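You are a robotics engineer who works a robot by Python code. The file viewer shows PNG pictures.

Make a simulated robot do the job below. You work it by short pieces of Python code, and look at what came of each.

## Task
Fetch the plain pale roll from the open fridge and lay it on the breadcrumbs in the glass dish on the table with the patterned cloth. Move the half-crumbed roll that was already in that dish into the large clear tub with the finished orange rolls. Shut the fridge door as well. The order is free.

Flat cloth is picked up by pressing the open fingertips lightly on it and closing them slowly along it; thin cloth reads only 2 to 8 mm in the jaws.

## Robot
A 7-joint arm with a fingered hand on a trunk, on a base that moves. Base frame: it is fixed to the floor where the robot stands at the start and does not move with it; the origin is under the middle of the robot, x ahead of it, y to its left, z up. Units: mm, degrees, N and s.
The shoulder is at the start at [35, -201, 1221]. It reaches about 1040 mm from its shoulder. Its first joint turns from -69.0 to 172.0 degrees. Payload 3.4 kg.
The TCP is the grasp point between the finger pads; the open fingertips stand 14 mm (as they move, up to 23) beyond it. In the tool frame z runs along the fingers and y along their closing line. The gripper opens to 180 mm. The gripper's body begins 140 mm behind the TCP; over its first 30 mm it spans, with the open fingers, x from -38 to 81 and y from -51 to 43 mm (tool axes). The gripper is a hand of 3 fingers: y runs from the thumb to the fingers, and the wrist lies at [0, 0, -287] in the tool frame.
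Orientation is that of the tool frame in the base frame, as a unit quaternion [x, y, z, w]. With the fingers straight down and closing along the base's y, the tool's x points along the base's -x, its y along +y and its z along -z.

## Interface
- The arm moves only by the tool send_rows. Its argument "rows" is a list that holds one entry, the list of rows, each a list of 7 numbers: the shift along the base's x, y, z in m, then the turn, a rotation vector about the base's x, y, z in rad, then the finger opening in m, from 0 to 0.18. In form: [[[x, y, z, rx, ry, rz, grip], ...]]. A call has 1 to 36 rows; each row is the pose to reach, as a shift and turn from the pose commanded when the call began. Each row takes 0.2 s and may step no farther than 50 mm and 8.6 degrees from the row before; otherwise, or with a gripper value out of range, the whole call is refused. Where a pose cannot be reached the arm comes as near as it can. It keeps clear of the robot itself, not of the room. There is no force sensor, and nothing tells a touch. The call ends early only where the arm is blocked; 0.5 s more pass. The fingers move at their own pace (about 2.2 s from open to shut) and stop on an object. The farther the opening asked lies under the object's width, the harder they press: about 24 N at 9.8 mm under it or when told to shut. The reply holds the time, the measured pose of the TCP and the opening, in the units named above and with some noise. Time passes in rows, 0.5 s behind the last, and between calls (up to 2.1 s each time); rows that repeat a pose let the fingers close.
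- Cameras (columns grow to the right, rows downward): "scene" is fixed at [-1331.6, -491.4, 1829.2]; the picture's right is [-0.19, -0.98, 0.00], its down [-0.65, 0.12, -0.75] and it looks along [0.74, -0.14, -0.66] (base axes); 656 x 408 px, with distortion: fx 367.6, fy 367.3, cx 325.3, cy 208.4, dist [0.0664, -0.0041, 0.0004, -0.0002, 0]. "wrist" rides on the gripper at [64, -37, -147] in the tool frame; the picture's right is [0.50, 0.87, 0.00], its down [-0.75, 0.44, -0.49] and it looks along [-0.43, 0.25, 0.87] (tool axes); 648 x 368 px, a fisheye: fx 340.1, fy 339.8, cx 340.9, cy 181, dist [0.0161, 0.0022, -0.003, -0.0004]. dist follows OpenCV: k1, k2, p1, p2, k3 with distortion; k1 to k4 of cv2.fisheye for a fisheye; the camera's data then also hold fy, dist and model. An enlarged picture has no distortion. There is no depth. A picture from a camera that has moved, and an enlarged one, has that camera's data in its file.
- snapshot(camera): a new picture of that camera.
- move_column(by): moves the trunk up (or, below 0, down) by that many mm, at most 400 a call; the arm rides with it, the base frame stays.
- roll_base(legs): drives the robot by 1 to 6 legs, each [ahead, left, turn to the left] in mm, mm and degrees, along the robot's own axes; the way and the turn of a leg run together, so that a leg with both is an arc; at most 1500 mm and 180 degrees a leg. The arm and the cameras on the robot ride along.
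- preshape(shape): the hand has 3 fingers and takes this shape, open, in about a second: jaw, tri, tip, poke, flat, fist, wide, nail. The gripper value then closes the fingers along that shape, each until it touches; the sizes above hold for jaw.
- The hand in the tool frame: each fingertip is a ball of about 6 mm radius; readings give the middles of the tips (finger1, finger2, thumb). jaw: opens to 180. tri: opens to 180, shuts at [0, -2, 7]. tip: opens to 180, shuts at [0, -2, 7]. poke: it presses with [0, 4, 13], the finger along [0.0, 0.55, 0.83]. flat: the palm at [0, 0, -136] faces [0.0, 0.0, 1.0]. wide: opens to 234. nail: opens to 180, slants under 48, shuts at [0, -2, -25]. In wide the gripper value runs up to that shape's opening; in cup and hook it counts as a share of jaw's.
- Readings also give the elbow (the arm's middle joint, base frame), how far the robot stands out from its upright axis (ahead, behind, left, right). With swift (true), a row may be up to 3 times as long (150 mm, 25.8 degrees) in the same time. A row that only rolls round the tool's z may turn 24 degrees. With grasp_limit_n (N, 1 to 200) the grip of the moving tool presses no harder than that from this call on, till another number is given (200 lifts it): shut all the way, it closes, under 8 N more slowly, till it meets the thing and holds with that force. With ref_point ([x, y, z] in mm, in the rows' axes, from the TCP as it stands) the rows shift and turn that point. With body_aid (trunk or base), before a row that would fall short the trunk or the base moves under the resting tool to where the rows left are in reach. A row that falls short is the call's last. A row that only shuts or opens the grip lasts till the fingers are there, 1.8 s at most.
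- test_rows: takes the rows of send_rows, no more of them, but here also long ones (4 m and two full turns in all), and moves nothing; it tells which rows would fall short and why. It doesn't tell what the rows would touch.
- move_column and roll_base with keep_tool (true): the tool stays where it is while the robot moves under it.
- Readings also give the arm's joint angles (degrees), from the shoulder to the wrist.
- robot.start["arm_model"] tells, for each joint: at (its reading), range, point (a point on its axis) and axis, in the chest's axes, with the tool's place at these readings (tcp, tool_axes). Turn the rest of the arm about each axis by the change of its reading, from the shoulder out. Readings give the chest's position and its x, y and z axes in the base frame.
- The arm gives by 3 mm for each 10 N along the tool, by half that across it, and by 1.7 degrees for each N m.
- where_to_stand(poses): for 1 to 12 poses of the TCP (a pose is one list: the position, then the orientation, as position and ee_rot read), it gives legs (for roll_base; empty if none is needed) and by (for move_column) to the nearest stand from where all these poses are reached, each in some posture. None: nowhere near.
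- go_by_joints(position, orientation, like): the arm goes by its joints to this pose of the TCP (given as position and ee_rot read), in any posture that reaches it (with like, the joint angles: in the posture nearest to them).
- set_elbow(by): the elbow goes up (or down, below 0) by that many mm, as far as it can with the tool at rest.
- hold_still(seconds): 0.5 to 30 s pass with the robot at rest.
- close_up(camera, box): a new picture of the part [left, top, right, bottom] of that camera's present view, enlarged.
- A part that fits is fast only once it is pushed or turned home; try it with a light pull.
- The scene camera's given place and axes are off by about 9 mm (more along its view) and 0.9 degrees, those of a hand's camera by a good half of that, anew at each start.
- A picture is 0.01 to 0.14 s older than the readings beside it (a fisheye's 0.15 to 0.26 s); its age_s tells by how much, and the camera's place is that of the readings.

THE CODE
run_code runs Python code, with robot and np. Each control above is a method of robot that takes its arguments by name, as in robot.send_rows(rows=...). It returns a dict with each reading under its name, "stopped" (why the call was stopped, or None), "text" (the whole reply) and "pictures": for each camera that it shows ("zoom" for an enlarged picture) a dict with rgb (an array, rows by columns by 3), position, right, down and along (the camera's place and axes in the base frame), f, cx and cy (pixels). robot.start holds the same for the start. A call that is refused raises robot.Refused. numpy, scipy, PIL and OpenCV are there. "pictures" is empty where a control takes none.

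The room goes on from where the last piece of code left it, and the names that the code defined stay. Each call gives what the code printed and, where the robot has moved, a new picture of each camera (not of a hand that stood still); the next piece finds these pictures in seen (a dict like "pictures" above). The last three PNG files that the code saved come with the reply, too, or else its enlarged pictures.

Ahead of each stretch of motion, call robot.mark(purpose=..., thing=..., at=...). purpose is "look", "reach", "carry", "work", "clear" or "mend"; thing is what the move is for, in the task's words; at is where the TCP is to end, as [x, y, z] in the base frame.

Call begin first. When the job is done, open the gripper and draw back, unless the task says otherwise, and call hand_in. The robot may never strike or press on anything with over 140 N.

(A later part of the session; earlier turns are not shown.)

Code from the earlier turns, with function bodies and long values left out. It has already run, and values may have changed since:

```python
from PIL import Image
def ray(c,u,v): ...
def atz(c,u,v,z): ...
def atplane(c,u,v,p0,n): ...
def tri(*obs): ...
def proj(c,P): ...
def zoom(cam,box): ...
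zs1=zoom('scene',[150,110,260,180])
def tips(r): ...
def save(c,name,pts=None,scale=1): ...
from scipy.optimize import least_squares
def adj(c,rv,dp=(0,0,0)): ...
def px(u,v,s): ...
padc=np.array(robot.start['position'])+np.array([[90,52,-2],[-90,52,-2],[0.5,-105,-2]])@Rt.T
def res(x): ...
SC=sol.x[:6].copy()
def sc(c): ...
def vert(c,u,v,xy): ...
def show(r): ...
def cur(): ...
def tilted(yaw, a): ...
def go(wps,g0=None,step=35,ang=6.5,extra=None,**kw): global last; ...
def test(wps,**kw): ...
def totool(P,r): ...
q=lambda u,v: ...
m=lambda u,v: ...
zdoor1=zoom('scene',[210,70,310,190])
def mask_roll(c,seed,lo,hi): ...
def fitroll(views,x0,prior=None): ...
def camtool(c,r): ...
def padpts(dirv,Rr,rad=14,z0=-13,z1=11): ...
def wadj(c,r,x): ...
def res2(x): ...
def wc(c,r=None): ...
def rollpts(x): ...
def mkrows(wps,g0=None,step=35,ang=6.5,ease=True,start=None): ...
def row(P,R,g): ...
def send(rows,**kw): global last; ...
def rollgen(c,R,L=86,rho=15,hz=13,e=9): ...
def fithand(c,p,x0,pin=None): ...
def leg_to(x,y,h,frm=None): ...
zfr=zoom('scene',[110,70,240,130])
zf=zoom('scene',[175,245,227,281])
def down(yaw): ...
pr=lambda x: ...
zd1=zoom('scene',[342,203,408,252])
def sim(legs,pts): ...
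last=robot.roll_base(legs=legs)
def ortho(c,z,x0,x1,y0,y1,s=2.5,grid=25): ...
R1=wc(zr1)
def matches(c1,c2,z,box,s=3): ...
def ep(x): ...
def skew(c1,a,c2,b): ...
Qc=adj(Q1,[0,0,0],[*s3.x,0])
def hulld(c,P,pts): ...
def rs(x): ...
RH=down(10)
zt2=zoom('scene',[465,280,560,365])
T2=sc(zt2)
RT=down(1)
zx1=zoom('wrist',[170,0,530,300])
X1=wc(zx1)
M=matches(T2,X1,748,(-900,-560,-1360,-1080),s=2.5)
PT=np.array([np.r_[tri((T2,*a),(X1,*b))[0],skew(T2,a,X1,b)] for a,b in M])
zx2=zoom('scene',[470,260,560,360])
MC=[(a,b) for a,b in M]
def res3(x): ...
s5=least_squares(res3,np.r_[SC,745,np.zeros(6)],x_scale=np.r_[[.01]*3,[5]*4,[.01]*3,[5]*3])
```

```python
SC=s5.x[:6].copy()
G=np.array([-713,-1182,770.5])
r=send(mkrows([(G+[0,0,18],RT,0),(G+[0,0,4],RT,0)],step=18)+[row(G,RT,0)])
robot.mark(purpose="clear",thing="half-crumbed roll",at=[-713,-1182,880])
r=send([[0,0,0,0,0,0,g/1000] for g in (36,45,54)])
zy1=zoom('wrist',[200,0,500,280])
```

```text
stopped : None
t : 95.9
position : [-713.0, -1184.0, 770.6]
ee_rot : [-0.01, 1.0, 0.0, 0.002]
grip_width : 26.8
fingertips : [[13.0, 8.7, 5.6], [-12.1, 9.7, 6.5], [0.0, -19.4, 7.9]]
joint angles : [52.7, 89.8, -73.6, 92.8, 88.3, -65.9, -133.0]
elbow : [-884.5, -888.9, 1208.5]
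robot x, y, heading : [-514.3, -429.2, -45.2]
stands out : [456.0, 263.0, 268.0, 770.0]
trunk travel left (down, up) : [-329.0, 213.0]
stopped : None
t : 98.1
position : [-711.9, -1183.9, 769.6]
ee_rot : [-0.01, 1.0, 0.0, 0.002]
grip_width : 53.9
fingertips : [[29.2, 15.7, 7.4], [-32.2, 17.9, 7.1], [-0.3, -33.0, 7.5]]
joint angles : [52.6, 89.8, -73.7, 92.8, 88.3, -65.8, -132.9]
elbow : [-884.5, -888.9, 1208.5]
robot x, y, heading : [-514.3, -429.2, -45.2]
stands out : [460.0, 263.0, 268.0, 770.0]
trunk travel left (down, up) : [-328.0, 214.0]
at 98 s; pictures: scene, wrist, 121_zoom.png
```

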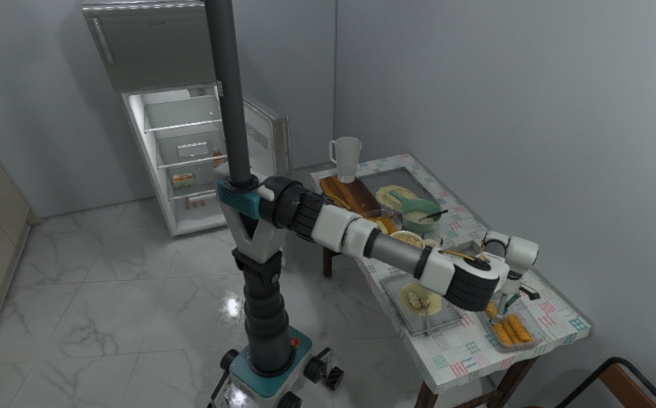

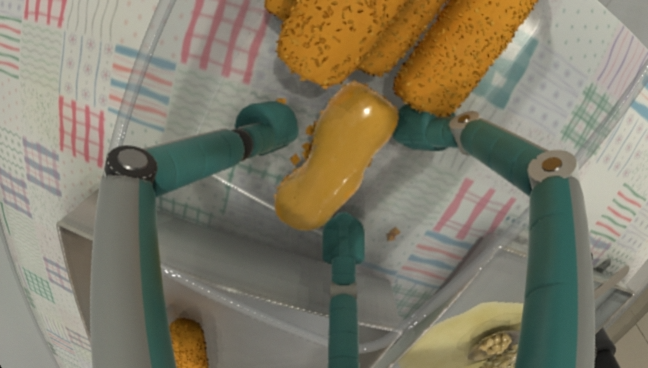

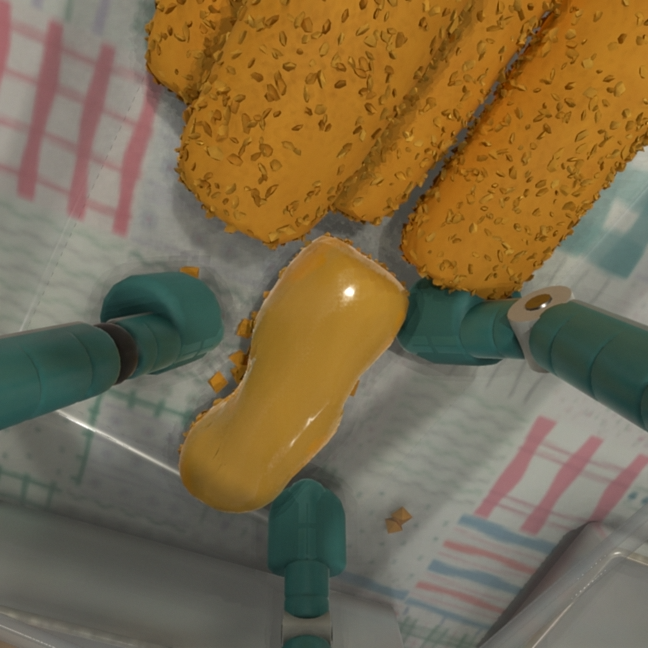

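```python
p,R=cur();b=last['robot x, y, heading'];h=np.radians(b[2])
def loc2w(x,y,z): return np.array([b[0]+x*np.cos(h)-y*np.sin(h),b[1]+x*np.sin(h)+y*np.cos(h),z])
PTR=loc2w(580,-350,1130);RTR=tilted(90+b[2],45);print(PTR,PTR+RTR.apply([0,0,-287]))
wp=[(p+[0,0,75],R,54)]
rows=[row(p+[0,0,z],R,54) for z in (5,14,28,48,75,105)]
p1=p+[0,0,105]
rest=mkrows([(p+[35,12,170],R,10),(PTR,RTR,10)],start=(p1,R),step=40,ease=False)
for r_ in rest: r_[2]+=0.105
rows+=rest
print(len(rows));print(robot.test_rows(rows=[rows])['text'])
```

```text
[ -354.  -1087.4  1130. ] [ -498.  -1230.4  1332.9]
18
every row is in reach
fingertips at the last pose, as now bent (base frame): [[-380.0, -1072.0, 1113.0], [-333.0, -1066.0, 1151.0], [-339.0, -1112.0, 1112.0]]
at 98 s; pictures: scene, wrist
```

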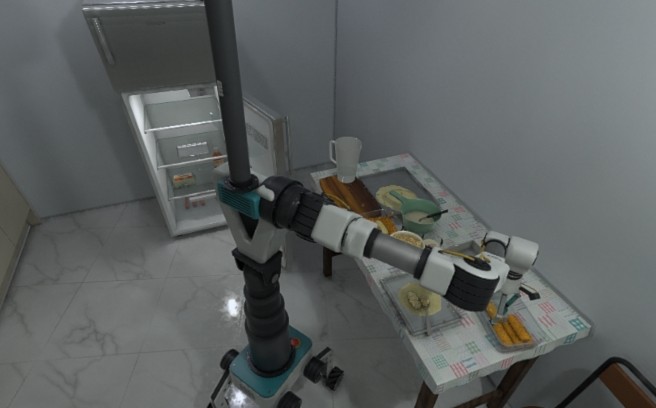

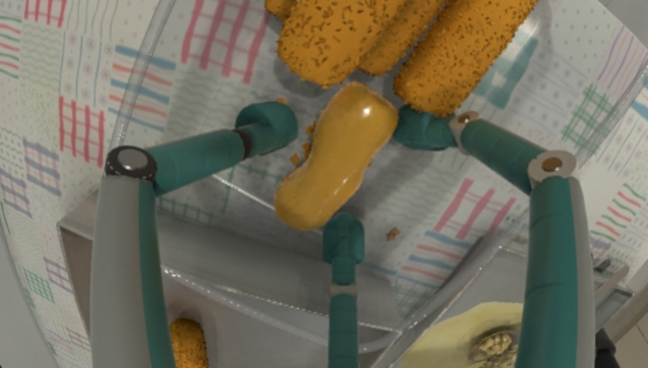

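```python
robot.mark(purpose="clear",thing="half-crumbed roll",at=PTR.round().tolist())
r=send(rows)
zz1=zoom('scene',[465,280,560,365])
```

```text
stopped : None
t : 102.4
position : [-354.9, -1088.6, 1129.5]
ee_rot : [-0.118, 0.917, 0.234, 0.302]
grip_width : 9.9
fingertips : [[8.6, 5.4, 6.6], [-9.0, 5.3, 6.7], [0.3, -11.9, 7.2]]
joint angles : [81.6, 61.8, -46.2, 78.4, 121.9, -105.4, -120.3]
elbow : [-723.1, -970.2, 1201.2]
robot x, y, heading : [-514.3, -429.2, -45.2]
stands out : [643.0, 262.0, 268.0, 614.0]
trunk travel left (down, up) : [-328.0, 214.0]
at 102 s; pictures: scene, wrist, 126_zoom.png
```

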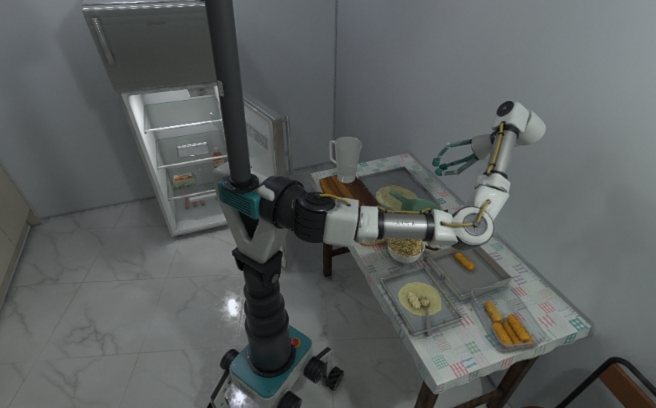

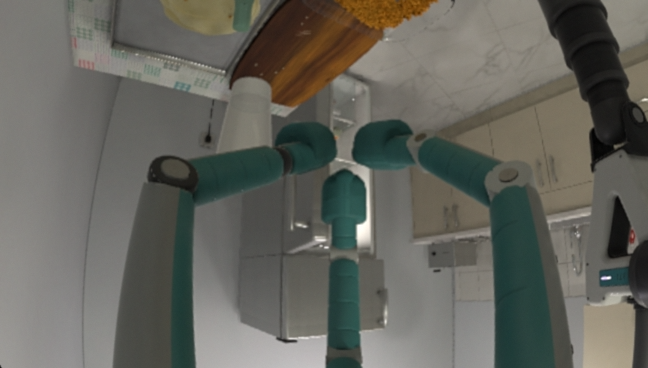

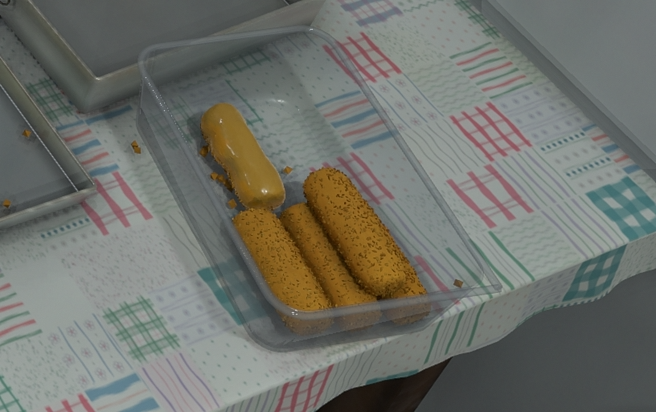

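```python
W11=seen['wrist'];r15=last
zk1=zoom('wrist',[230,180,400,350]);zk2=zoom('scene',[240,90,310,190])
save(zdoor1,'a.png',None,2);save(zk1,'b.png',None,1.5);save(zk2,'c.png',None,1.5)
```

```text
at 102 s; pictures: a.png, b.png, c.png
```

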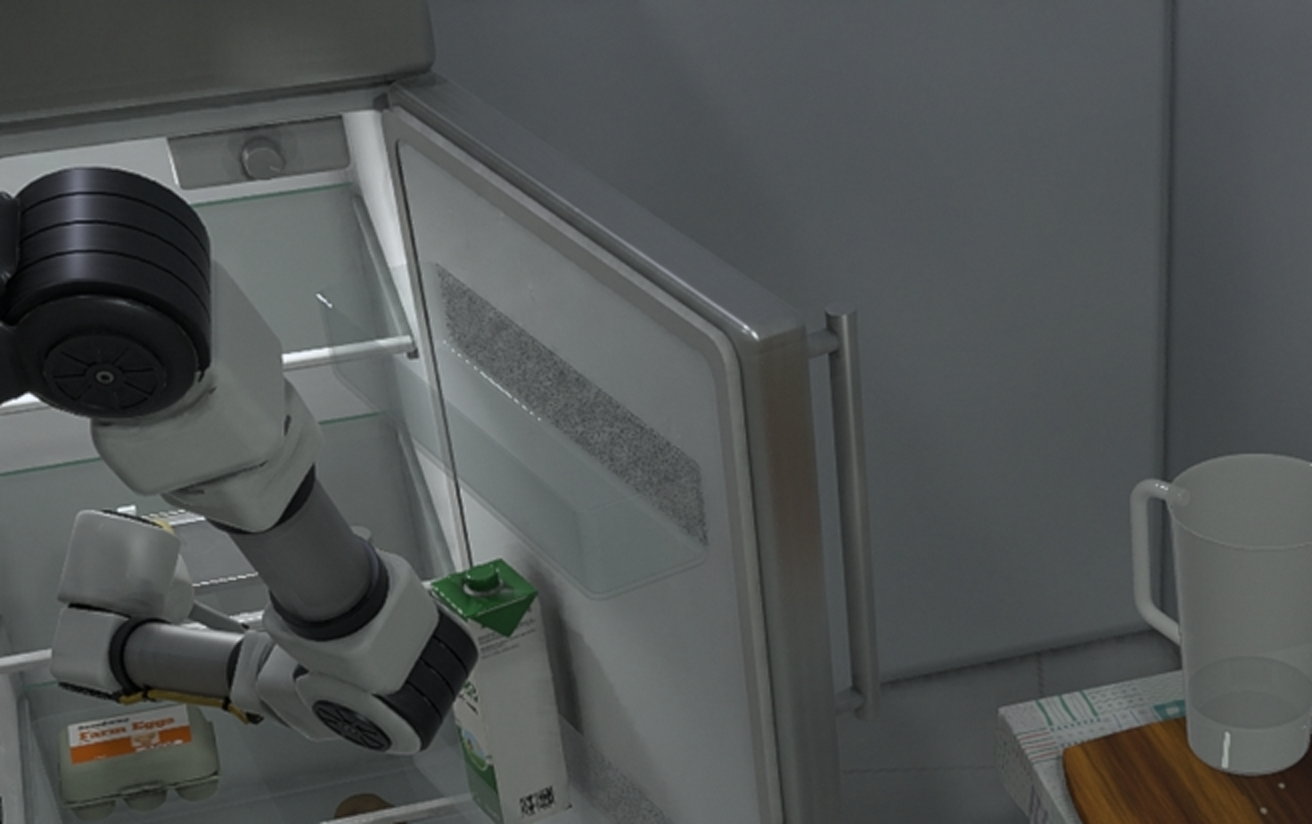

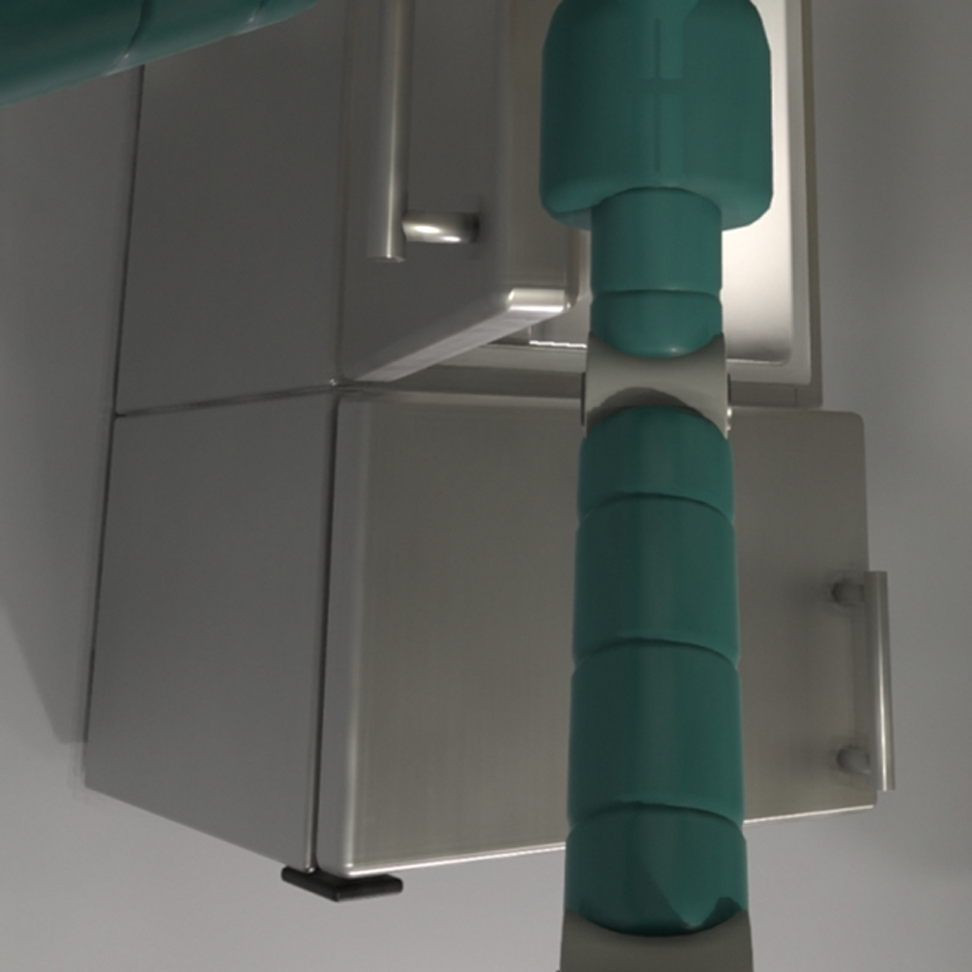

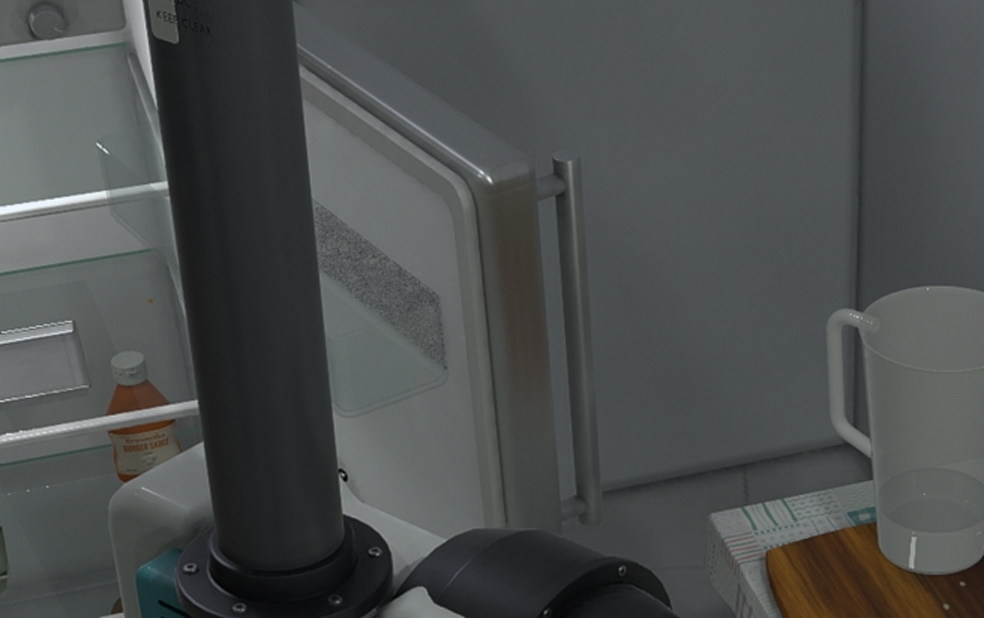

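```python
K1=wc(zk1);DD=sc(zdoor1);FR=sc(zfr);d2=lambda u,v:px(u,v,2)
PD={}
for n,a,b_ in[('handle top',(DD,*d2(841,310)),q(386,259)),('tip outer',(DD,*d2(803,320)),q(503,305)),('tip inner',(DD,*d2(745,336)),q(572,305)),('hinge outer',(DD,*d2(440,80)),q(345,378)),('frz BR',(DD,*d2(430,68)),q(352,402)),('frz BL',(FR,28,165),q(862,414)),('frz handle bot',(FR,14,30),q(877,573)),('carcass TL',(FR,60,176),q(809,384))]:
    p_,e=tri(a,(K1,*b_));PD[n]=p_;print(n,p_,e)
d=PD['tip outer']-PD['hinge outer'];print(np.degrees(np.arctan2(d[1],d[0])),np.linalg.norm(d[:2]))
d=PD['frz BL']-PD['frz BR'];print(np.degrees(np.arctan2(d[1],d[0])),np.linalg.norm(d[:2]))
print('jug top',vert(DD,*d2(1250,500),atz(DD,*d2(1250,735),770)))
```

```text
handle top [ 309.1 -626.2 1052.5] [4.9, 4.9]
tip outer [ 244.1 -595.6 1079.5] [5.6, 5.6]
tip inner [ 233.  -556.  1077.1] [5.7, 5.7]
hinge outer [ 722.7 -356.4 1081.5] [9.0, 9.0]
frz BR [ 713.7 -352.4 1098. ] [12.3, 12.3]
frz BL [ 612.9  175.7 1098.6] [4.4, 4.4]
frz handle bot [ 562.7  128.2 1242.4] [6.1, 6.1]
carcass TL [ 672.4  169.5 1065.3] [7.0, 7.0]
-153.43835821304455 535.0036339944924
100.81146030276471 537.6666015558769
jug top [ 143.7 -879.9  963.9]
at 102 s; pictures: none, as the robot has not moved
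```

```python
legs=[leg_to(-175,-235,0)];print(legs)
p,R=cur();wr=p+R.apply([0,0,-287])
o=sim(legs,[p,wr,last['elbow']]);print(o[::5].reshape(-1,8))
robot.mark(purpose="reach",thing="fridge door",at=[405,-545,1000])
last=robot.roll_base(legs=legs);show(last)
```

```text
[[244.9168052664115, 317.85732313998363, 45.2]]
[[ -504.4  -427.8  -332.  -1084.   -472.1 -1230.3  -702.5  -972.9]
 [ -455.2  -418.2  -219.  -1054.1  -344.1 -1213.5  -598.6  -980. ]
 [ -407.2  -403.7  -109.6 -1013.3  -218.3 -1184.2  -494.6  -976.9]
 [ -360.8  -384.5    -4.7  -961.9   -96.1 -1142.7  -391.4  -963.6]
 [ -316.6  -360.9    94.7  -900.4    21.5 -1089.4  -290.   -940.2]
 [ -274.9  -333.1   187.5  -829.5   133.3 -1024.7  -191.4  -906.9]
 [ -236.1  -301.3   272.9  -749.7   238.2  -949.3   -96.6  -864.1]
 [ -200.7  -265.8   350.   -661.9   335.1  -864.     -6.4  -812.2]]
stopped : None
t : 105.4
position : [403.2, -594.0, 1130.5]
ee_rot : [-0.458, 0.804, 0.33, 0.19]
grip_width : 9.9
fingertips : [[8.6, 5.4, 6.6], [-9.0, 5.3, 6.7], [0.3, -11.9, 7.2]]
joint angles : [81.5, 61.9, -46.2, 78.5, 121.9, -105.3, -120.3]
elbow : [55.9, -768.9, 1202.5]
robot x, y, heading : [-175.4, -237.1, -0.4]
stands out : [644.0, 287.0, 268.0, 614.0]
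trunk travel left (down, up) : [-326.0, 216.0]
at 105 s; pictures: scene, wrist
```

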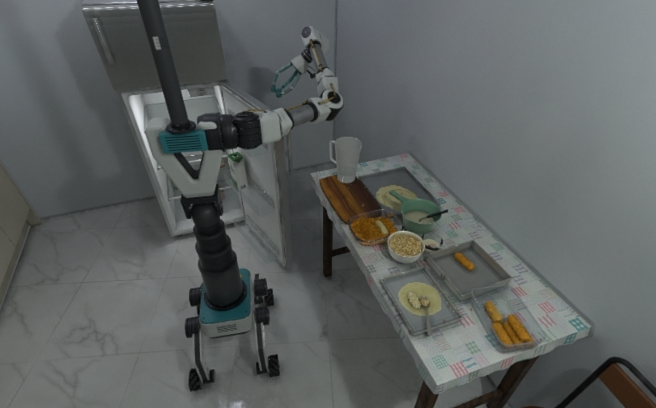

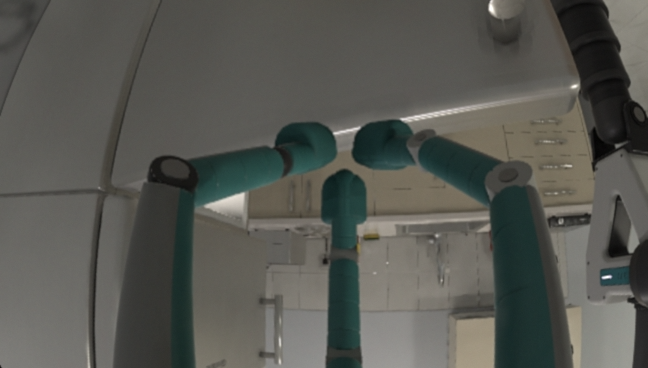

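```python
W12=seen['wrist'];r16=last
zm1=zoom('wrist',[60,140,170,250]);zm2=zoom('wrist',[470,0,600,130]);zm3=zoom('scene',[335,190,445,270])
```

```text
at 105 s; pictures: 132_zoom.png, 133_zoom.png, 134_zoom.png
```

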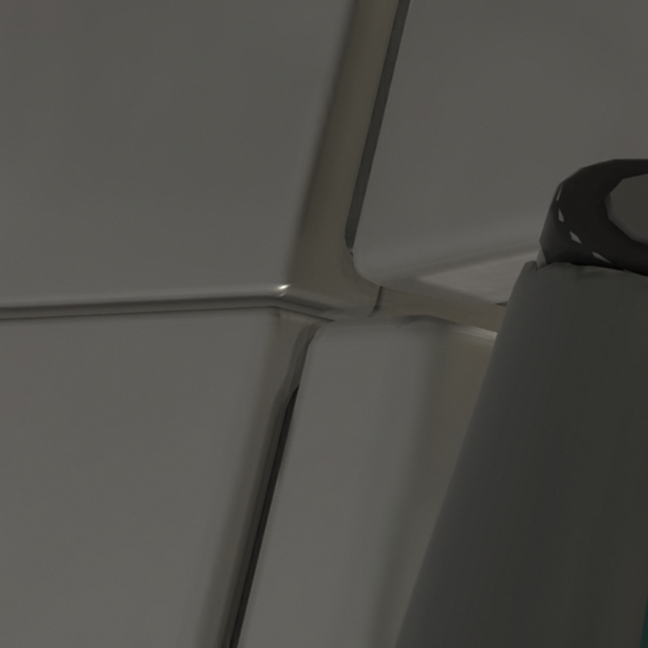

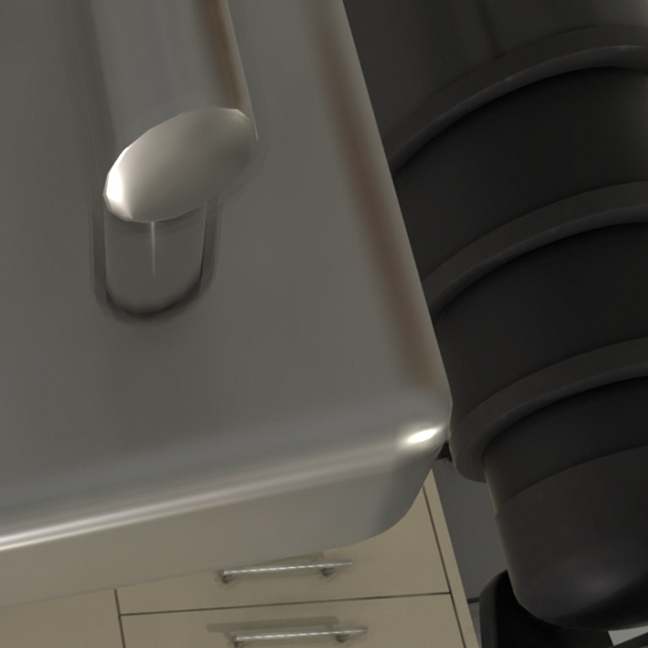

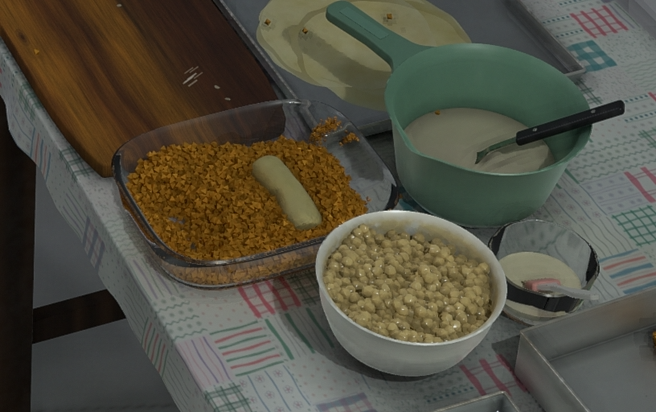

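```python
M1,M2,K1=wc(zm1,r16),wc(zm2,r16),wc(zk1,r15);WW=wc(W12,r16)
print('handle top',*tri((M2,180,165),(K1,*q(386,259)),(DD,*d2(841,310))))
print('tip outer',*tri((M2,430,440),(K1,*q(507,303)),(DD,*d2(801,320))))
print('hinge outer',*tri((M1,358,280),(K1,*q(345,378)),(DD,*d2(440,80))))
print('carcass corner',*tri((M1,284,290),(K1,*q(335,383))))
print('frz BR',*tri((M1,440,322),(K1,*q(358,402)),(DD,*d2(430,68))))
print('frz handle bot',*tri((WW,279,295),(K1,*q(877,573)),(FR,14,30)))
print('frz BL',*tri((WW,266,228),(K1,*q(862,414)),(FR,28,165)))
for uv in[(230,158),(345,131),(450,110),(540,93)]: print(atz(WW,*uv,1072))
```

```text
handle top [ 313.2 -625.6 1050.6] [1.8, 5.7, 4.8]
tip outer [ 250.6 -591.4 1076.3] [2.6, 6.1, 5.4]
hinge outer [ 727.6 -355.5 1079.9] [2.1, 9.3, 9.0]
carcass corner [ 752.3 -354.2 1087. ] [5.4, 5.4]
frz BR [ 702.7 -353.4 1097.5] [5.4, 13.6, 8.7]
frz handle bot [ 569.1  132.  1239.4] [4.3, 8.5, 4.7]
frz BL [ 622.6  180.5 1081.7] [28.1, 20.3, 8.2]
[ 515.4 -444.3 1072. ]
[ 402.  -504.6 1072. ]
[ 328.5 -543.1 1072. ]
[ 272.5 -574.9 1072. ]
at 105 s; pictures: none, as the robot has not moved
```

```python
Hh=np.array([716,-345.]);
def push(th,gap=0,rad=370,z=1010):
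    k=np.clip((206.5-th)/106.5,0,1);a=45+22*k;hd=96-78*k
    off=27-9.5*k
    t=np.radians(th);xy=Hh+rad*np.array([np.cos(t),np.sin(t)])+(14+off+gap)*np.array([-np.sin(t),np.cos(t)])
    return np.r_[xy,z],tilted(hd,a)
P0,R0=push(206.5,22);print(P0)
rowsA=mkrows([(P0+[2,-10,45],R0,10),(P0,R0,10)],step=32,ease=False)
ths=[206.5-x for x in np.cumsum([1,1.5,2,2.6,3.2]+[3.7]*21+[3,2.2,1.3])]
rowsA+=[row(*push(206.5,10),10),row(*push(206.5,1),10)]+[row(*push(t),10) for t in ths]
print(len(rowsA),ths[-1]);print(robot.test_rows(rows=[rowsA[:36]])['text'])
print(robot.test_rows(rows=[[row(*push(t),10) for t in np.linspace(206,98,30)]])['text'])
```

```text
[ 413.  -566.5 1010. ]
35 111.99999999999996
every row is in reach
fingertips at the last pose, as now bent (base frame): [[546.0, -5.0, 1002.0], [556.0, -10.0, 1016.0], [554.0, -22.0, 1001.0]]
every row is in reach
fingertips at the last pose, as now bent (base frame): [[634.0, 27.0, 1002.0], [643.0, 20.0, 1016.0], [640.0, 8.0, 1001.0]]
at 105 s; pictures: scene, wrist
```

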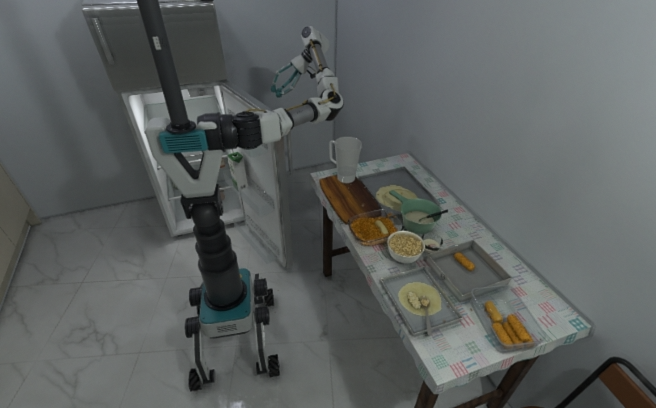

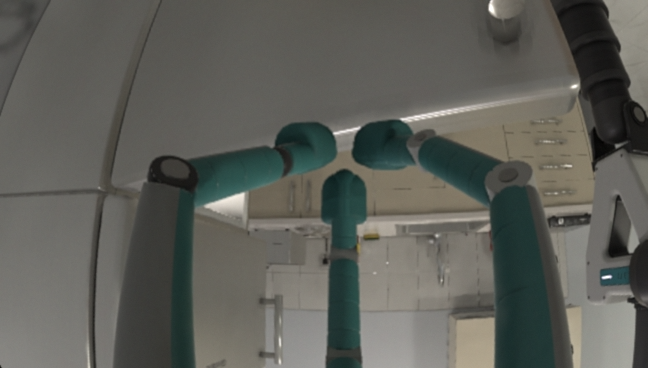

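```python
RAD=350
P0,R0=push(206.5,22,RAD)
rowsA=mkrows([(P0+[2,-10,45],R0,10),(P0,R0,10)],step=32,ease=False)
rowsA+=[row(*push(206.5,10,RAD),10),row(*push(206.5,1,RAD),10)]+[row(*push(t,0,RAD),10) for t in ths]
print(len(rowsA));print(robot.test_rows(rows=[rowsA])['text'][:60])
robot.mark(purpose="work",thing="fridge door",at=push(100,0,RAD)[0].round().tolist())
r=send(rowsA)
```

```text
36
every row is in reach
fingertips at the last pose, as now be
stopped : None
t : 113.8
position : [553.3, -33.6, 1010.4]
ee_rot : [0.023, 0.844, 0.254, 0.472]
grip_width : 10.4
fingertips : [[10.3, 5.6, 6.6], [-10.1, 6.5, 7.1], [0.3, -11.9, 7.2]]
joint angles : [55.9, 5.8, -67.9, 96.0, 3.4, -64.4, -6.8]
elbow : [174.1, -452.5, 991.7]
robot x, y, heading : [-175.4, -237.4, -0.4]
stands out : [747.0, 288.0, 268.0, 278.0]
trunk travel left (down, up) : [-326.0, 216.0]
at 114 s; pictures: scene, wrist
```

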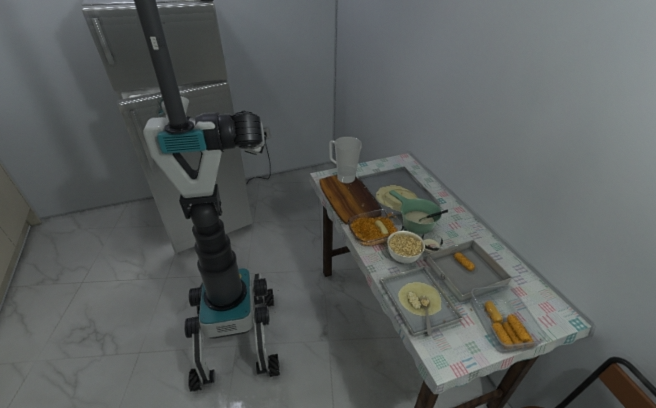

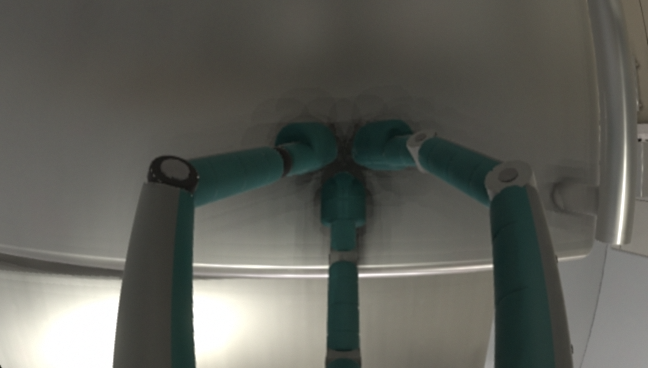

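```python
W13=seen['wrist'];r17=last
zn1=zoom('scene',[105,70,240,125]);zn2=zoom('scene',[108,80,150,118]);zn3=zoom('wrist',[470,150,648,368])
```

```text
at 114 s; pictures: 141_zoom.png, 142_zoom.png, 143_zoom.png
```

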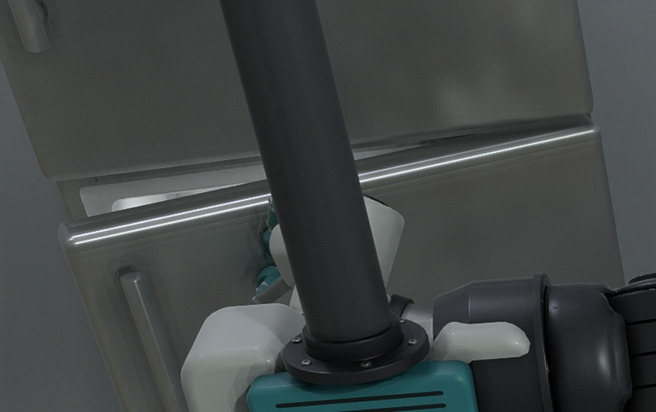

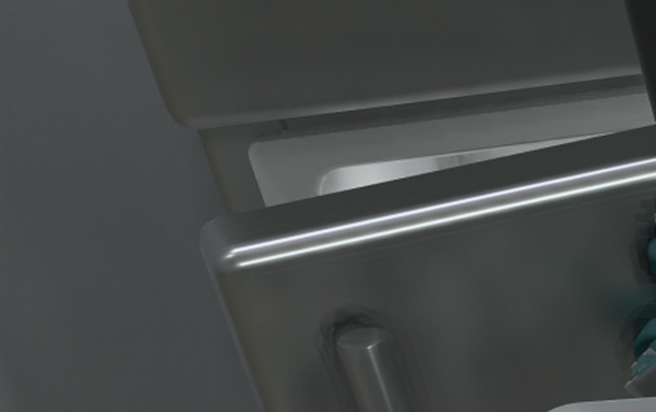

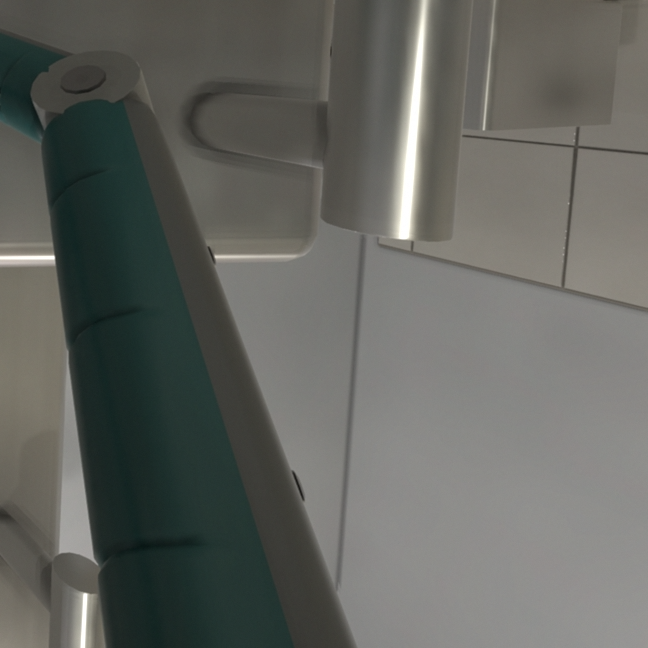

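```python
N1=sc(zn1)
def ang(a,b): d=b-a;return np.degrees(np.arctan2(d[1],d[0]))
a,b_=atz(N1,590,131,1072),atz(N1,73,241,1072);print('door',a,b_,ang(a,b_))
c,d=atz(N1,585,112,1092),atz(N1,55,179,1092);print('freezer',c,d,ang(c,d))
print(cur()[0],push(112,0,RAD)[0],push(100,0,RAD)[0])
```

```text
door [ 700.3 -346.1 1072. ] [ 507.   141.4 1072. ] 111.63204049577486
freezer [ 702.8 -344.  1092. ] [ 616.4  174.8 1092. ] 99.45986657013178
[ 553.3  -33.6 1010.4] [ 554.7  -32.7 1010. ] [ 624.2   -5.8 1010. ]
at 114 s; pictures: none, as the robot has not moved
```

```python
r=send([row(*push(t,0,RAD),10) for t in (111,109.2,107,104.8,102.9,101.4,100.4,99.7,99.3)])
zo1=zoom('scene',[105,70,240,125]);zo2=zoom('scene',[108,80,150,118])
```

```text
stopped : None
t : 116.0
position : [628.6, -4.3, 1009.0]
ee_rot : [0.087, 0.83, 0.227, 0.502]
grip_width : 10.9
fingertips : [[10.3, 5.6, 6.6], [-10.1, 4.7, 5.6], [0.3, -11.9, 7.2]]
joint angles : [59.8, -5.6, -67.4, 73.3, -4.1, -59.2, -0.2]
elbow : [182.7, -376.3, 1019.2]
robot x, y, heading : [-175.4, -237.4, -0.4]
stands out : [821.0, 288.0, 277.0, 270.0]
trunk travel left (down, up) : [-326.0, 216.0]
at 116 s; pictures: scene, wrist, 145_zoom.png, 146_zoom.png
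```

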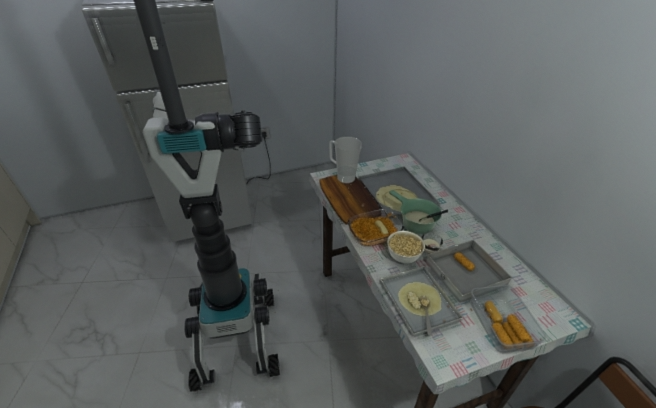

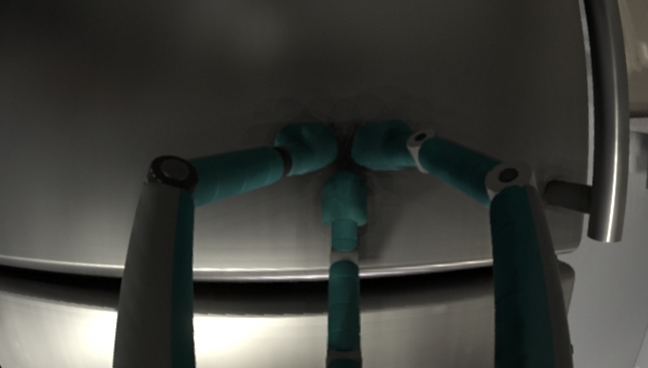

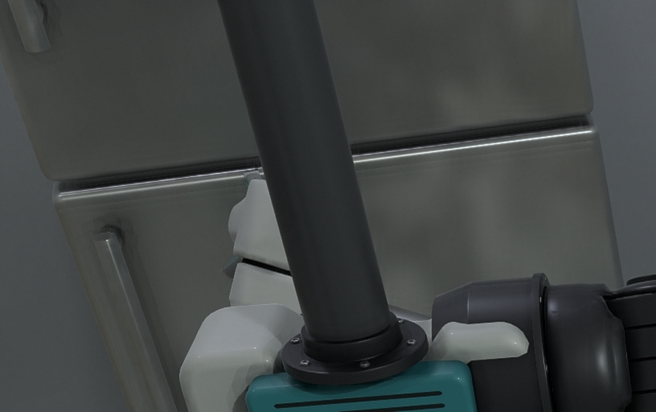

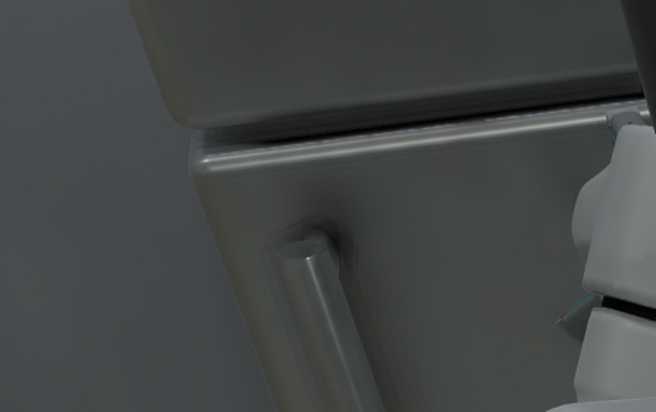

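```python
O1=sc(zo1)
a,b_=atz(O1,590,128,1074),atz(O1,62,196,1074);print('door',a,b_,ang(a,b_))
c,d=atz(O1,585,112,1092),atz(O1,55,179,1092);print('freezer',c,d,ang(c,d))
zo3=zoom('wrist',[520,200,620,310]);zo4=zoom('scene',[150,190,200,250])
```

```text
door [ 703.7 -346.4 1074. ] [ 617.   174.3 1074. ] 99.45725346949864
freezer [ 702.8 -344.  1092. ] [ 616.4  174.8 1092. ] 99.45986657013178
at 116 s; pictures: 148_zoom.png, 149_zoom.png
```

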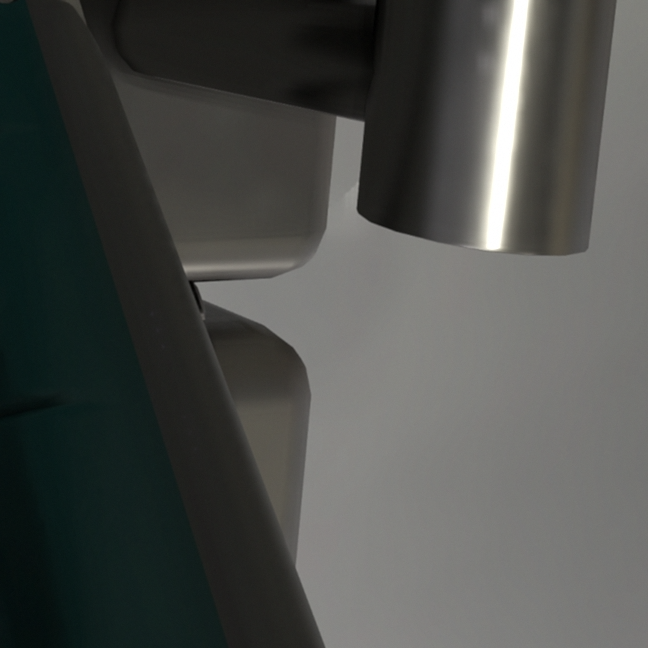

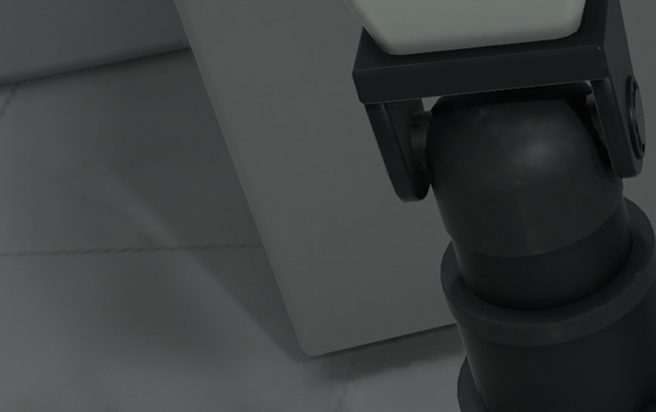

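```python
p,R=cur();n=np.array([-np.cos(np.radians(9.5)),-np.sin(np.radians(9.5)),0])
robot.mark(purpose="clear",thing="fridge door",at=(p+180*n).round().tolist())
r=go([(p+60*n,R,10),(p+180*n+[0,-20,0],R,120)],step=30)
ze1=zoom('scene',[105,70,240,125]);ze2=zoom('scene',[300,130,600,400]);ze3=zoom('scene',[342,203,408,252])
O1=sc(ze1)
```

```text
stopped : None
t : 118.1
position : [450.9, -56.2, 1009.1]
ee_rot : [0.087, 0.83, 0.225, 0.502]
grip_width : 120.0
fingertips : [[57.3, 32.8, 6.6], [-58.0, 33.0, 6.9], [-0.4, -66.6, 7.3]]
joint angles : [46.6, 4.9, -71.9, 110.9, -13.2, -82.6, 0.3]
elbow : [133.8, -448.1, 949.6]
robot x, y, heading : [-175.4, -237.4, -0.4]
stands out : [666.0, 288.0, 269.0, 280.0]
trunk travel left (down, up) : [-326.0, 216.0]
at 118 s; pictures: scene, wrist, 151_zoom.png, 152_zoom.png, 153_zoom.png
```

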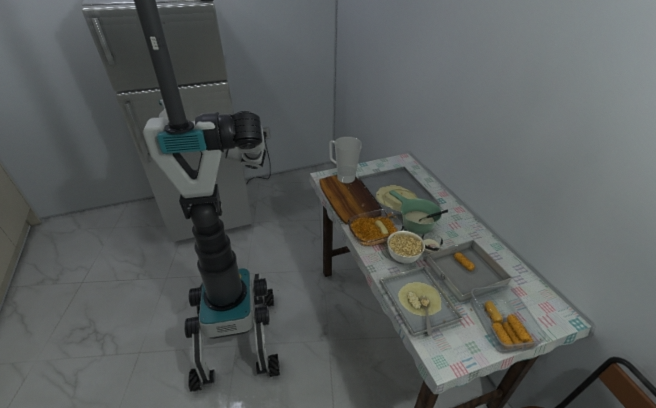

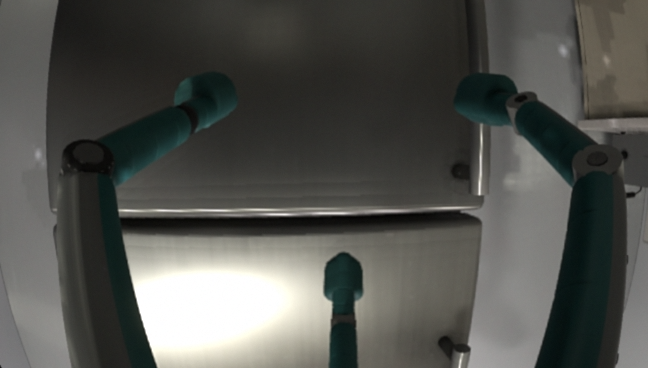

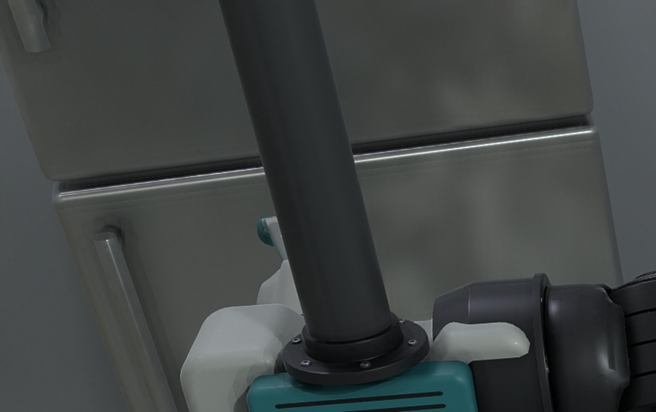

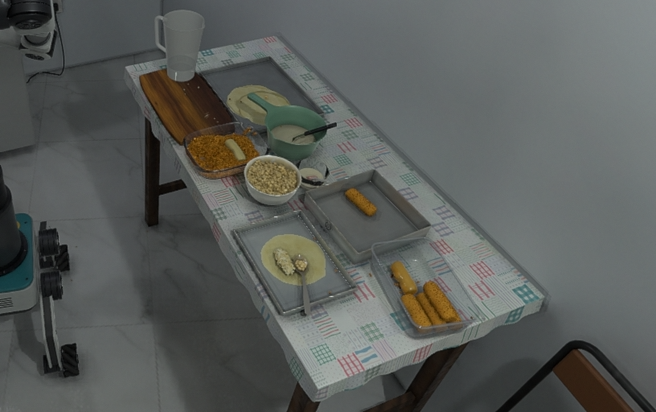

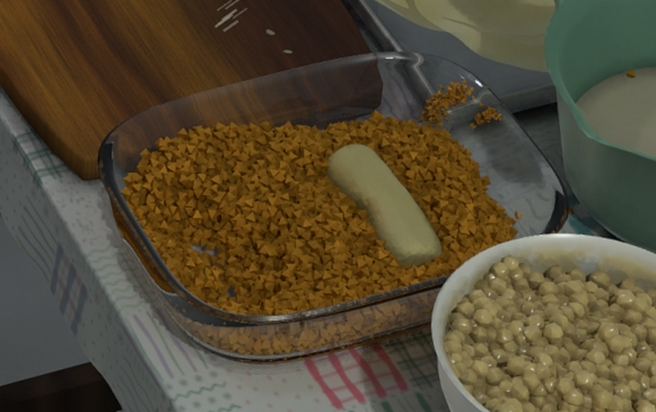

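Request:
hand_in()

```text
Handed in.
```

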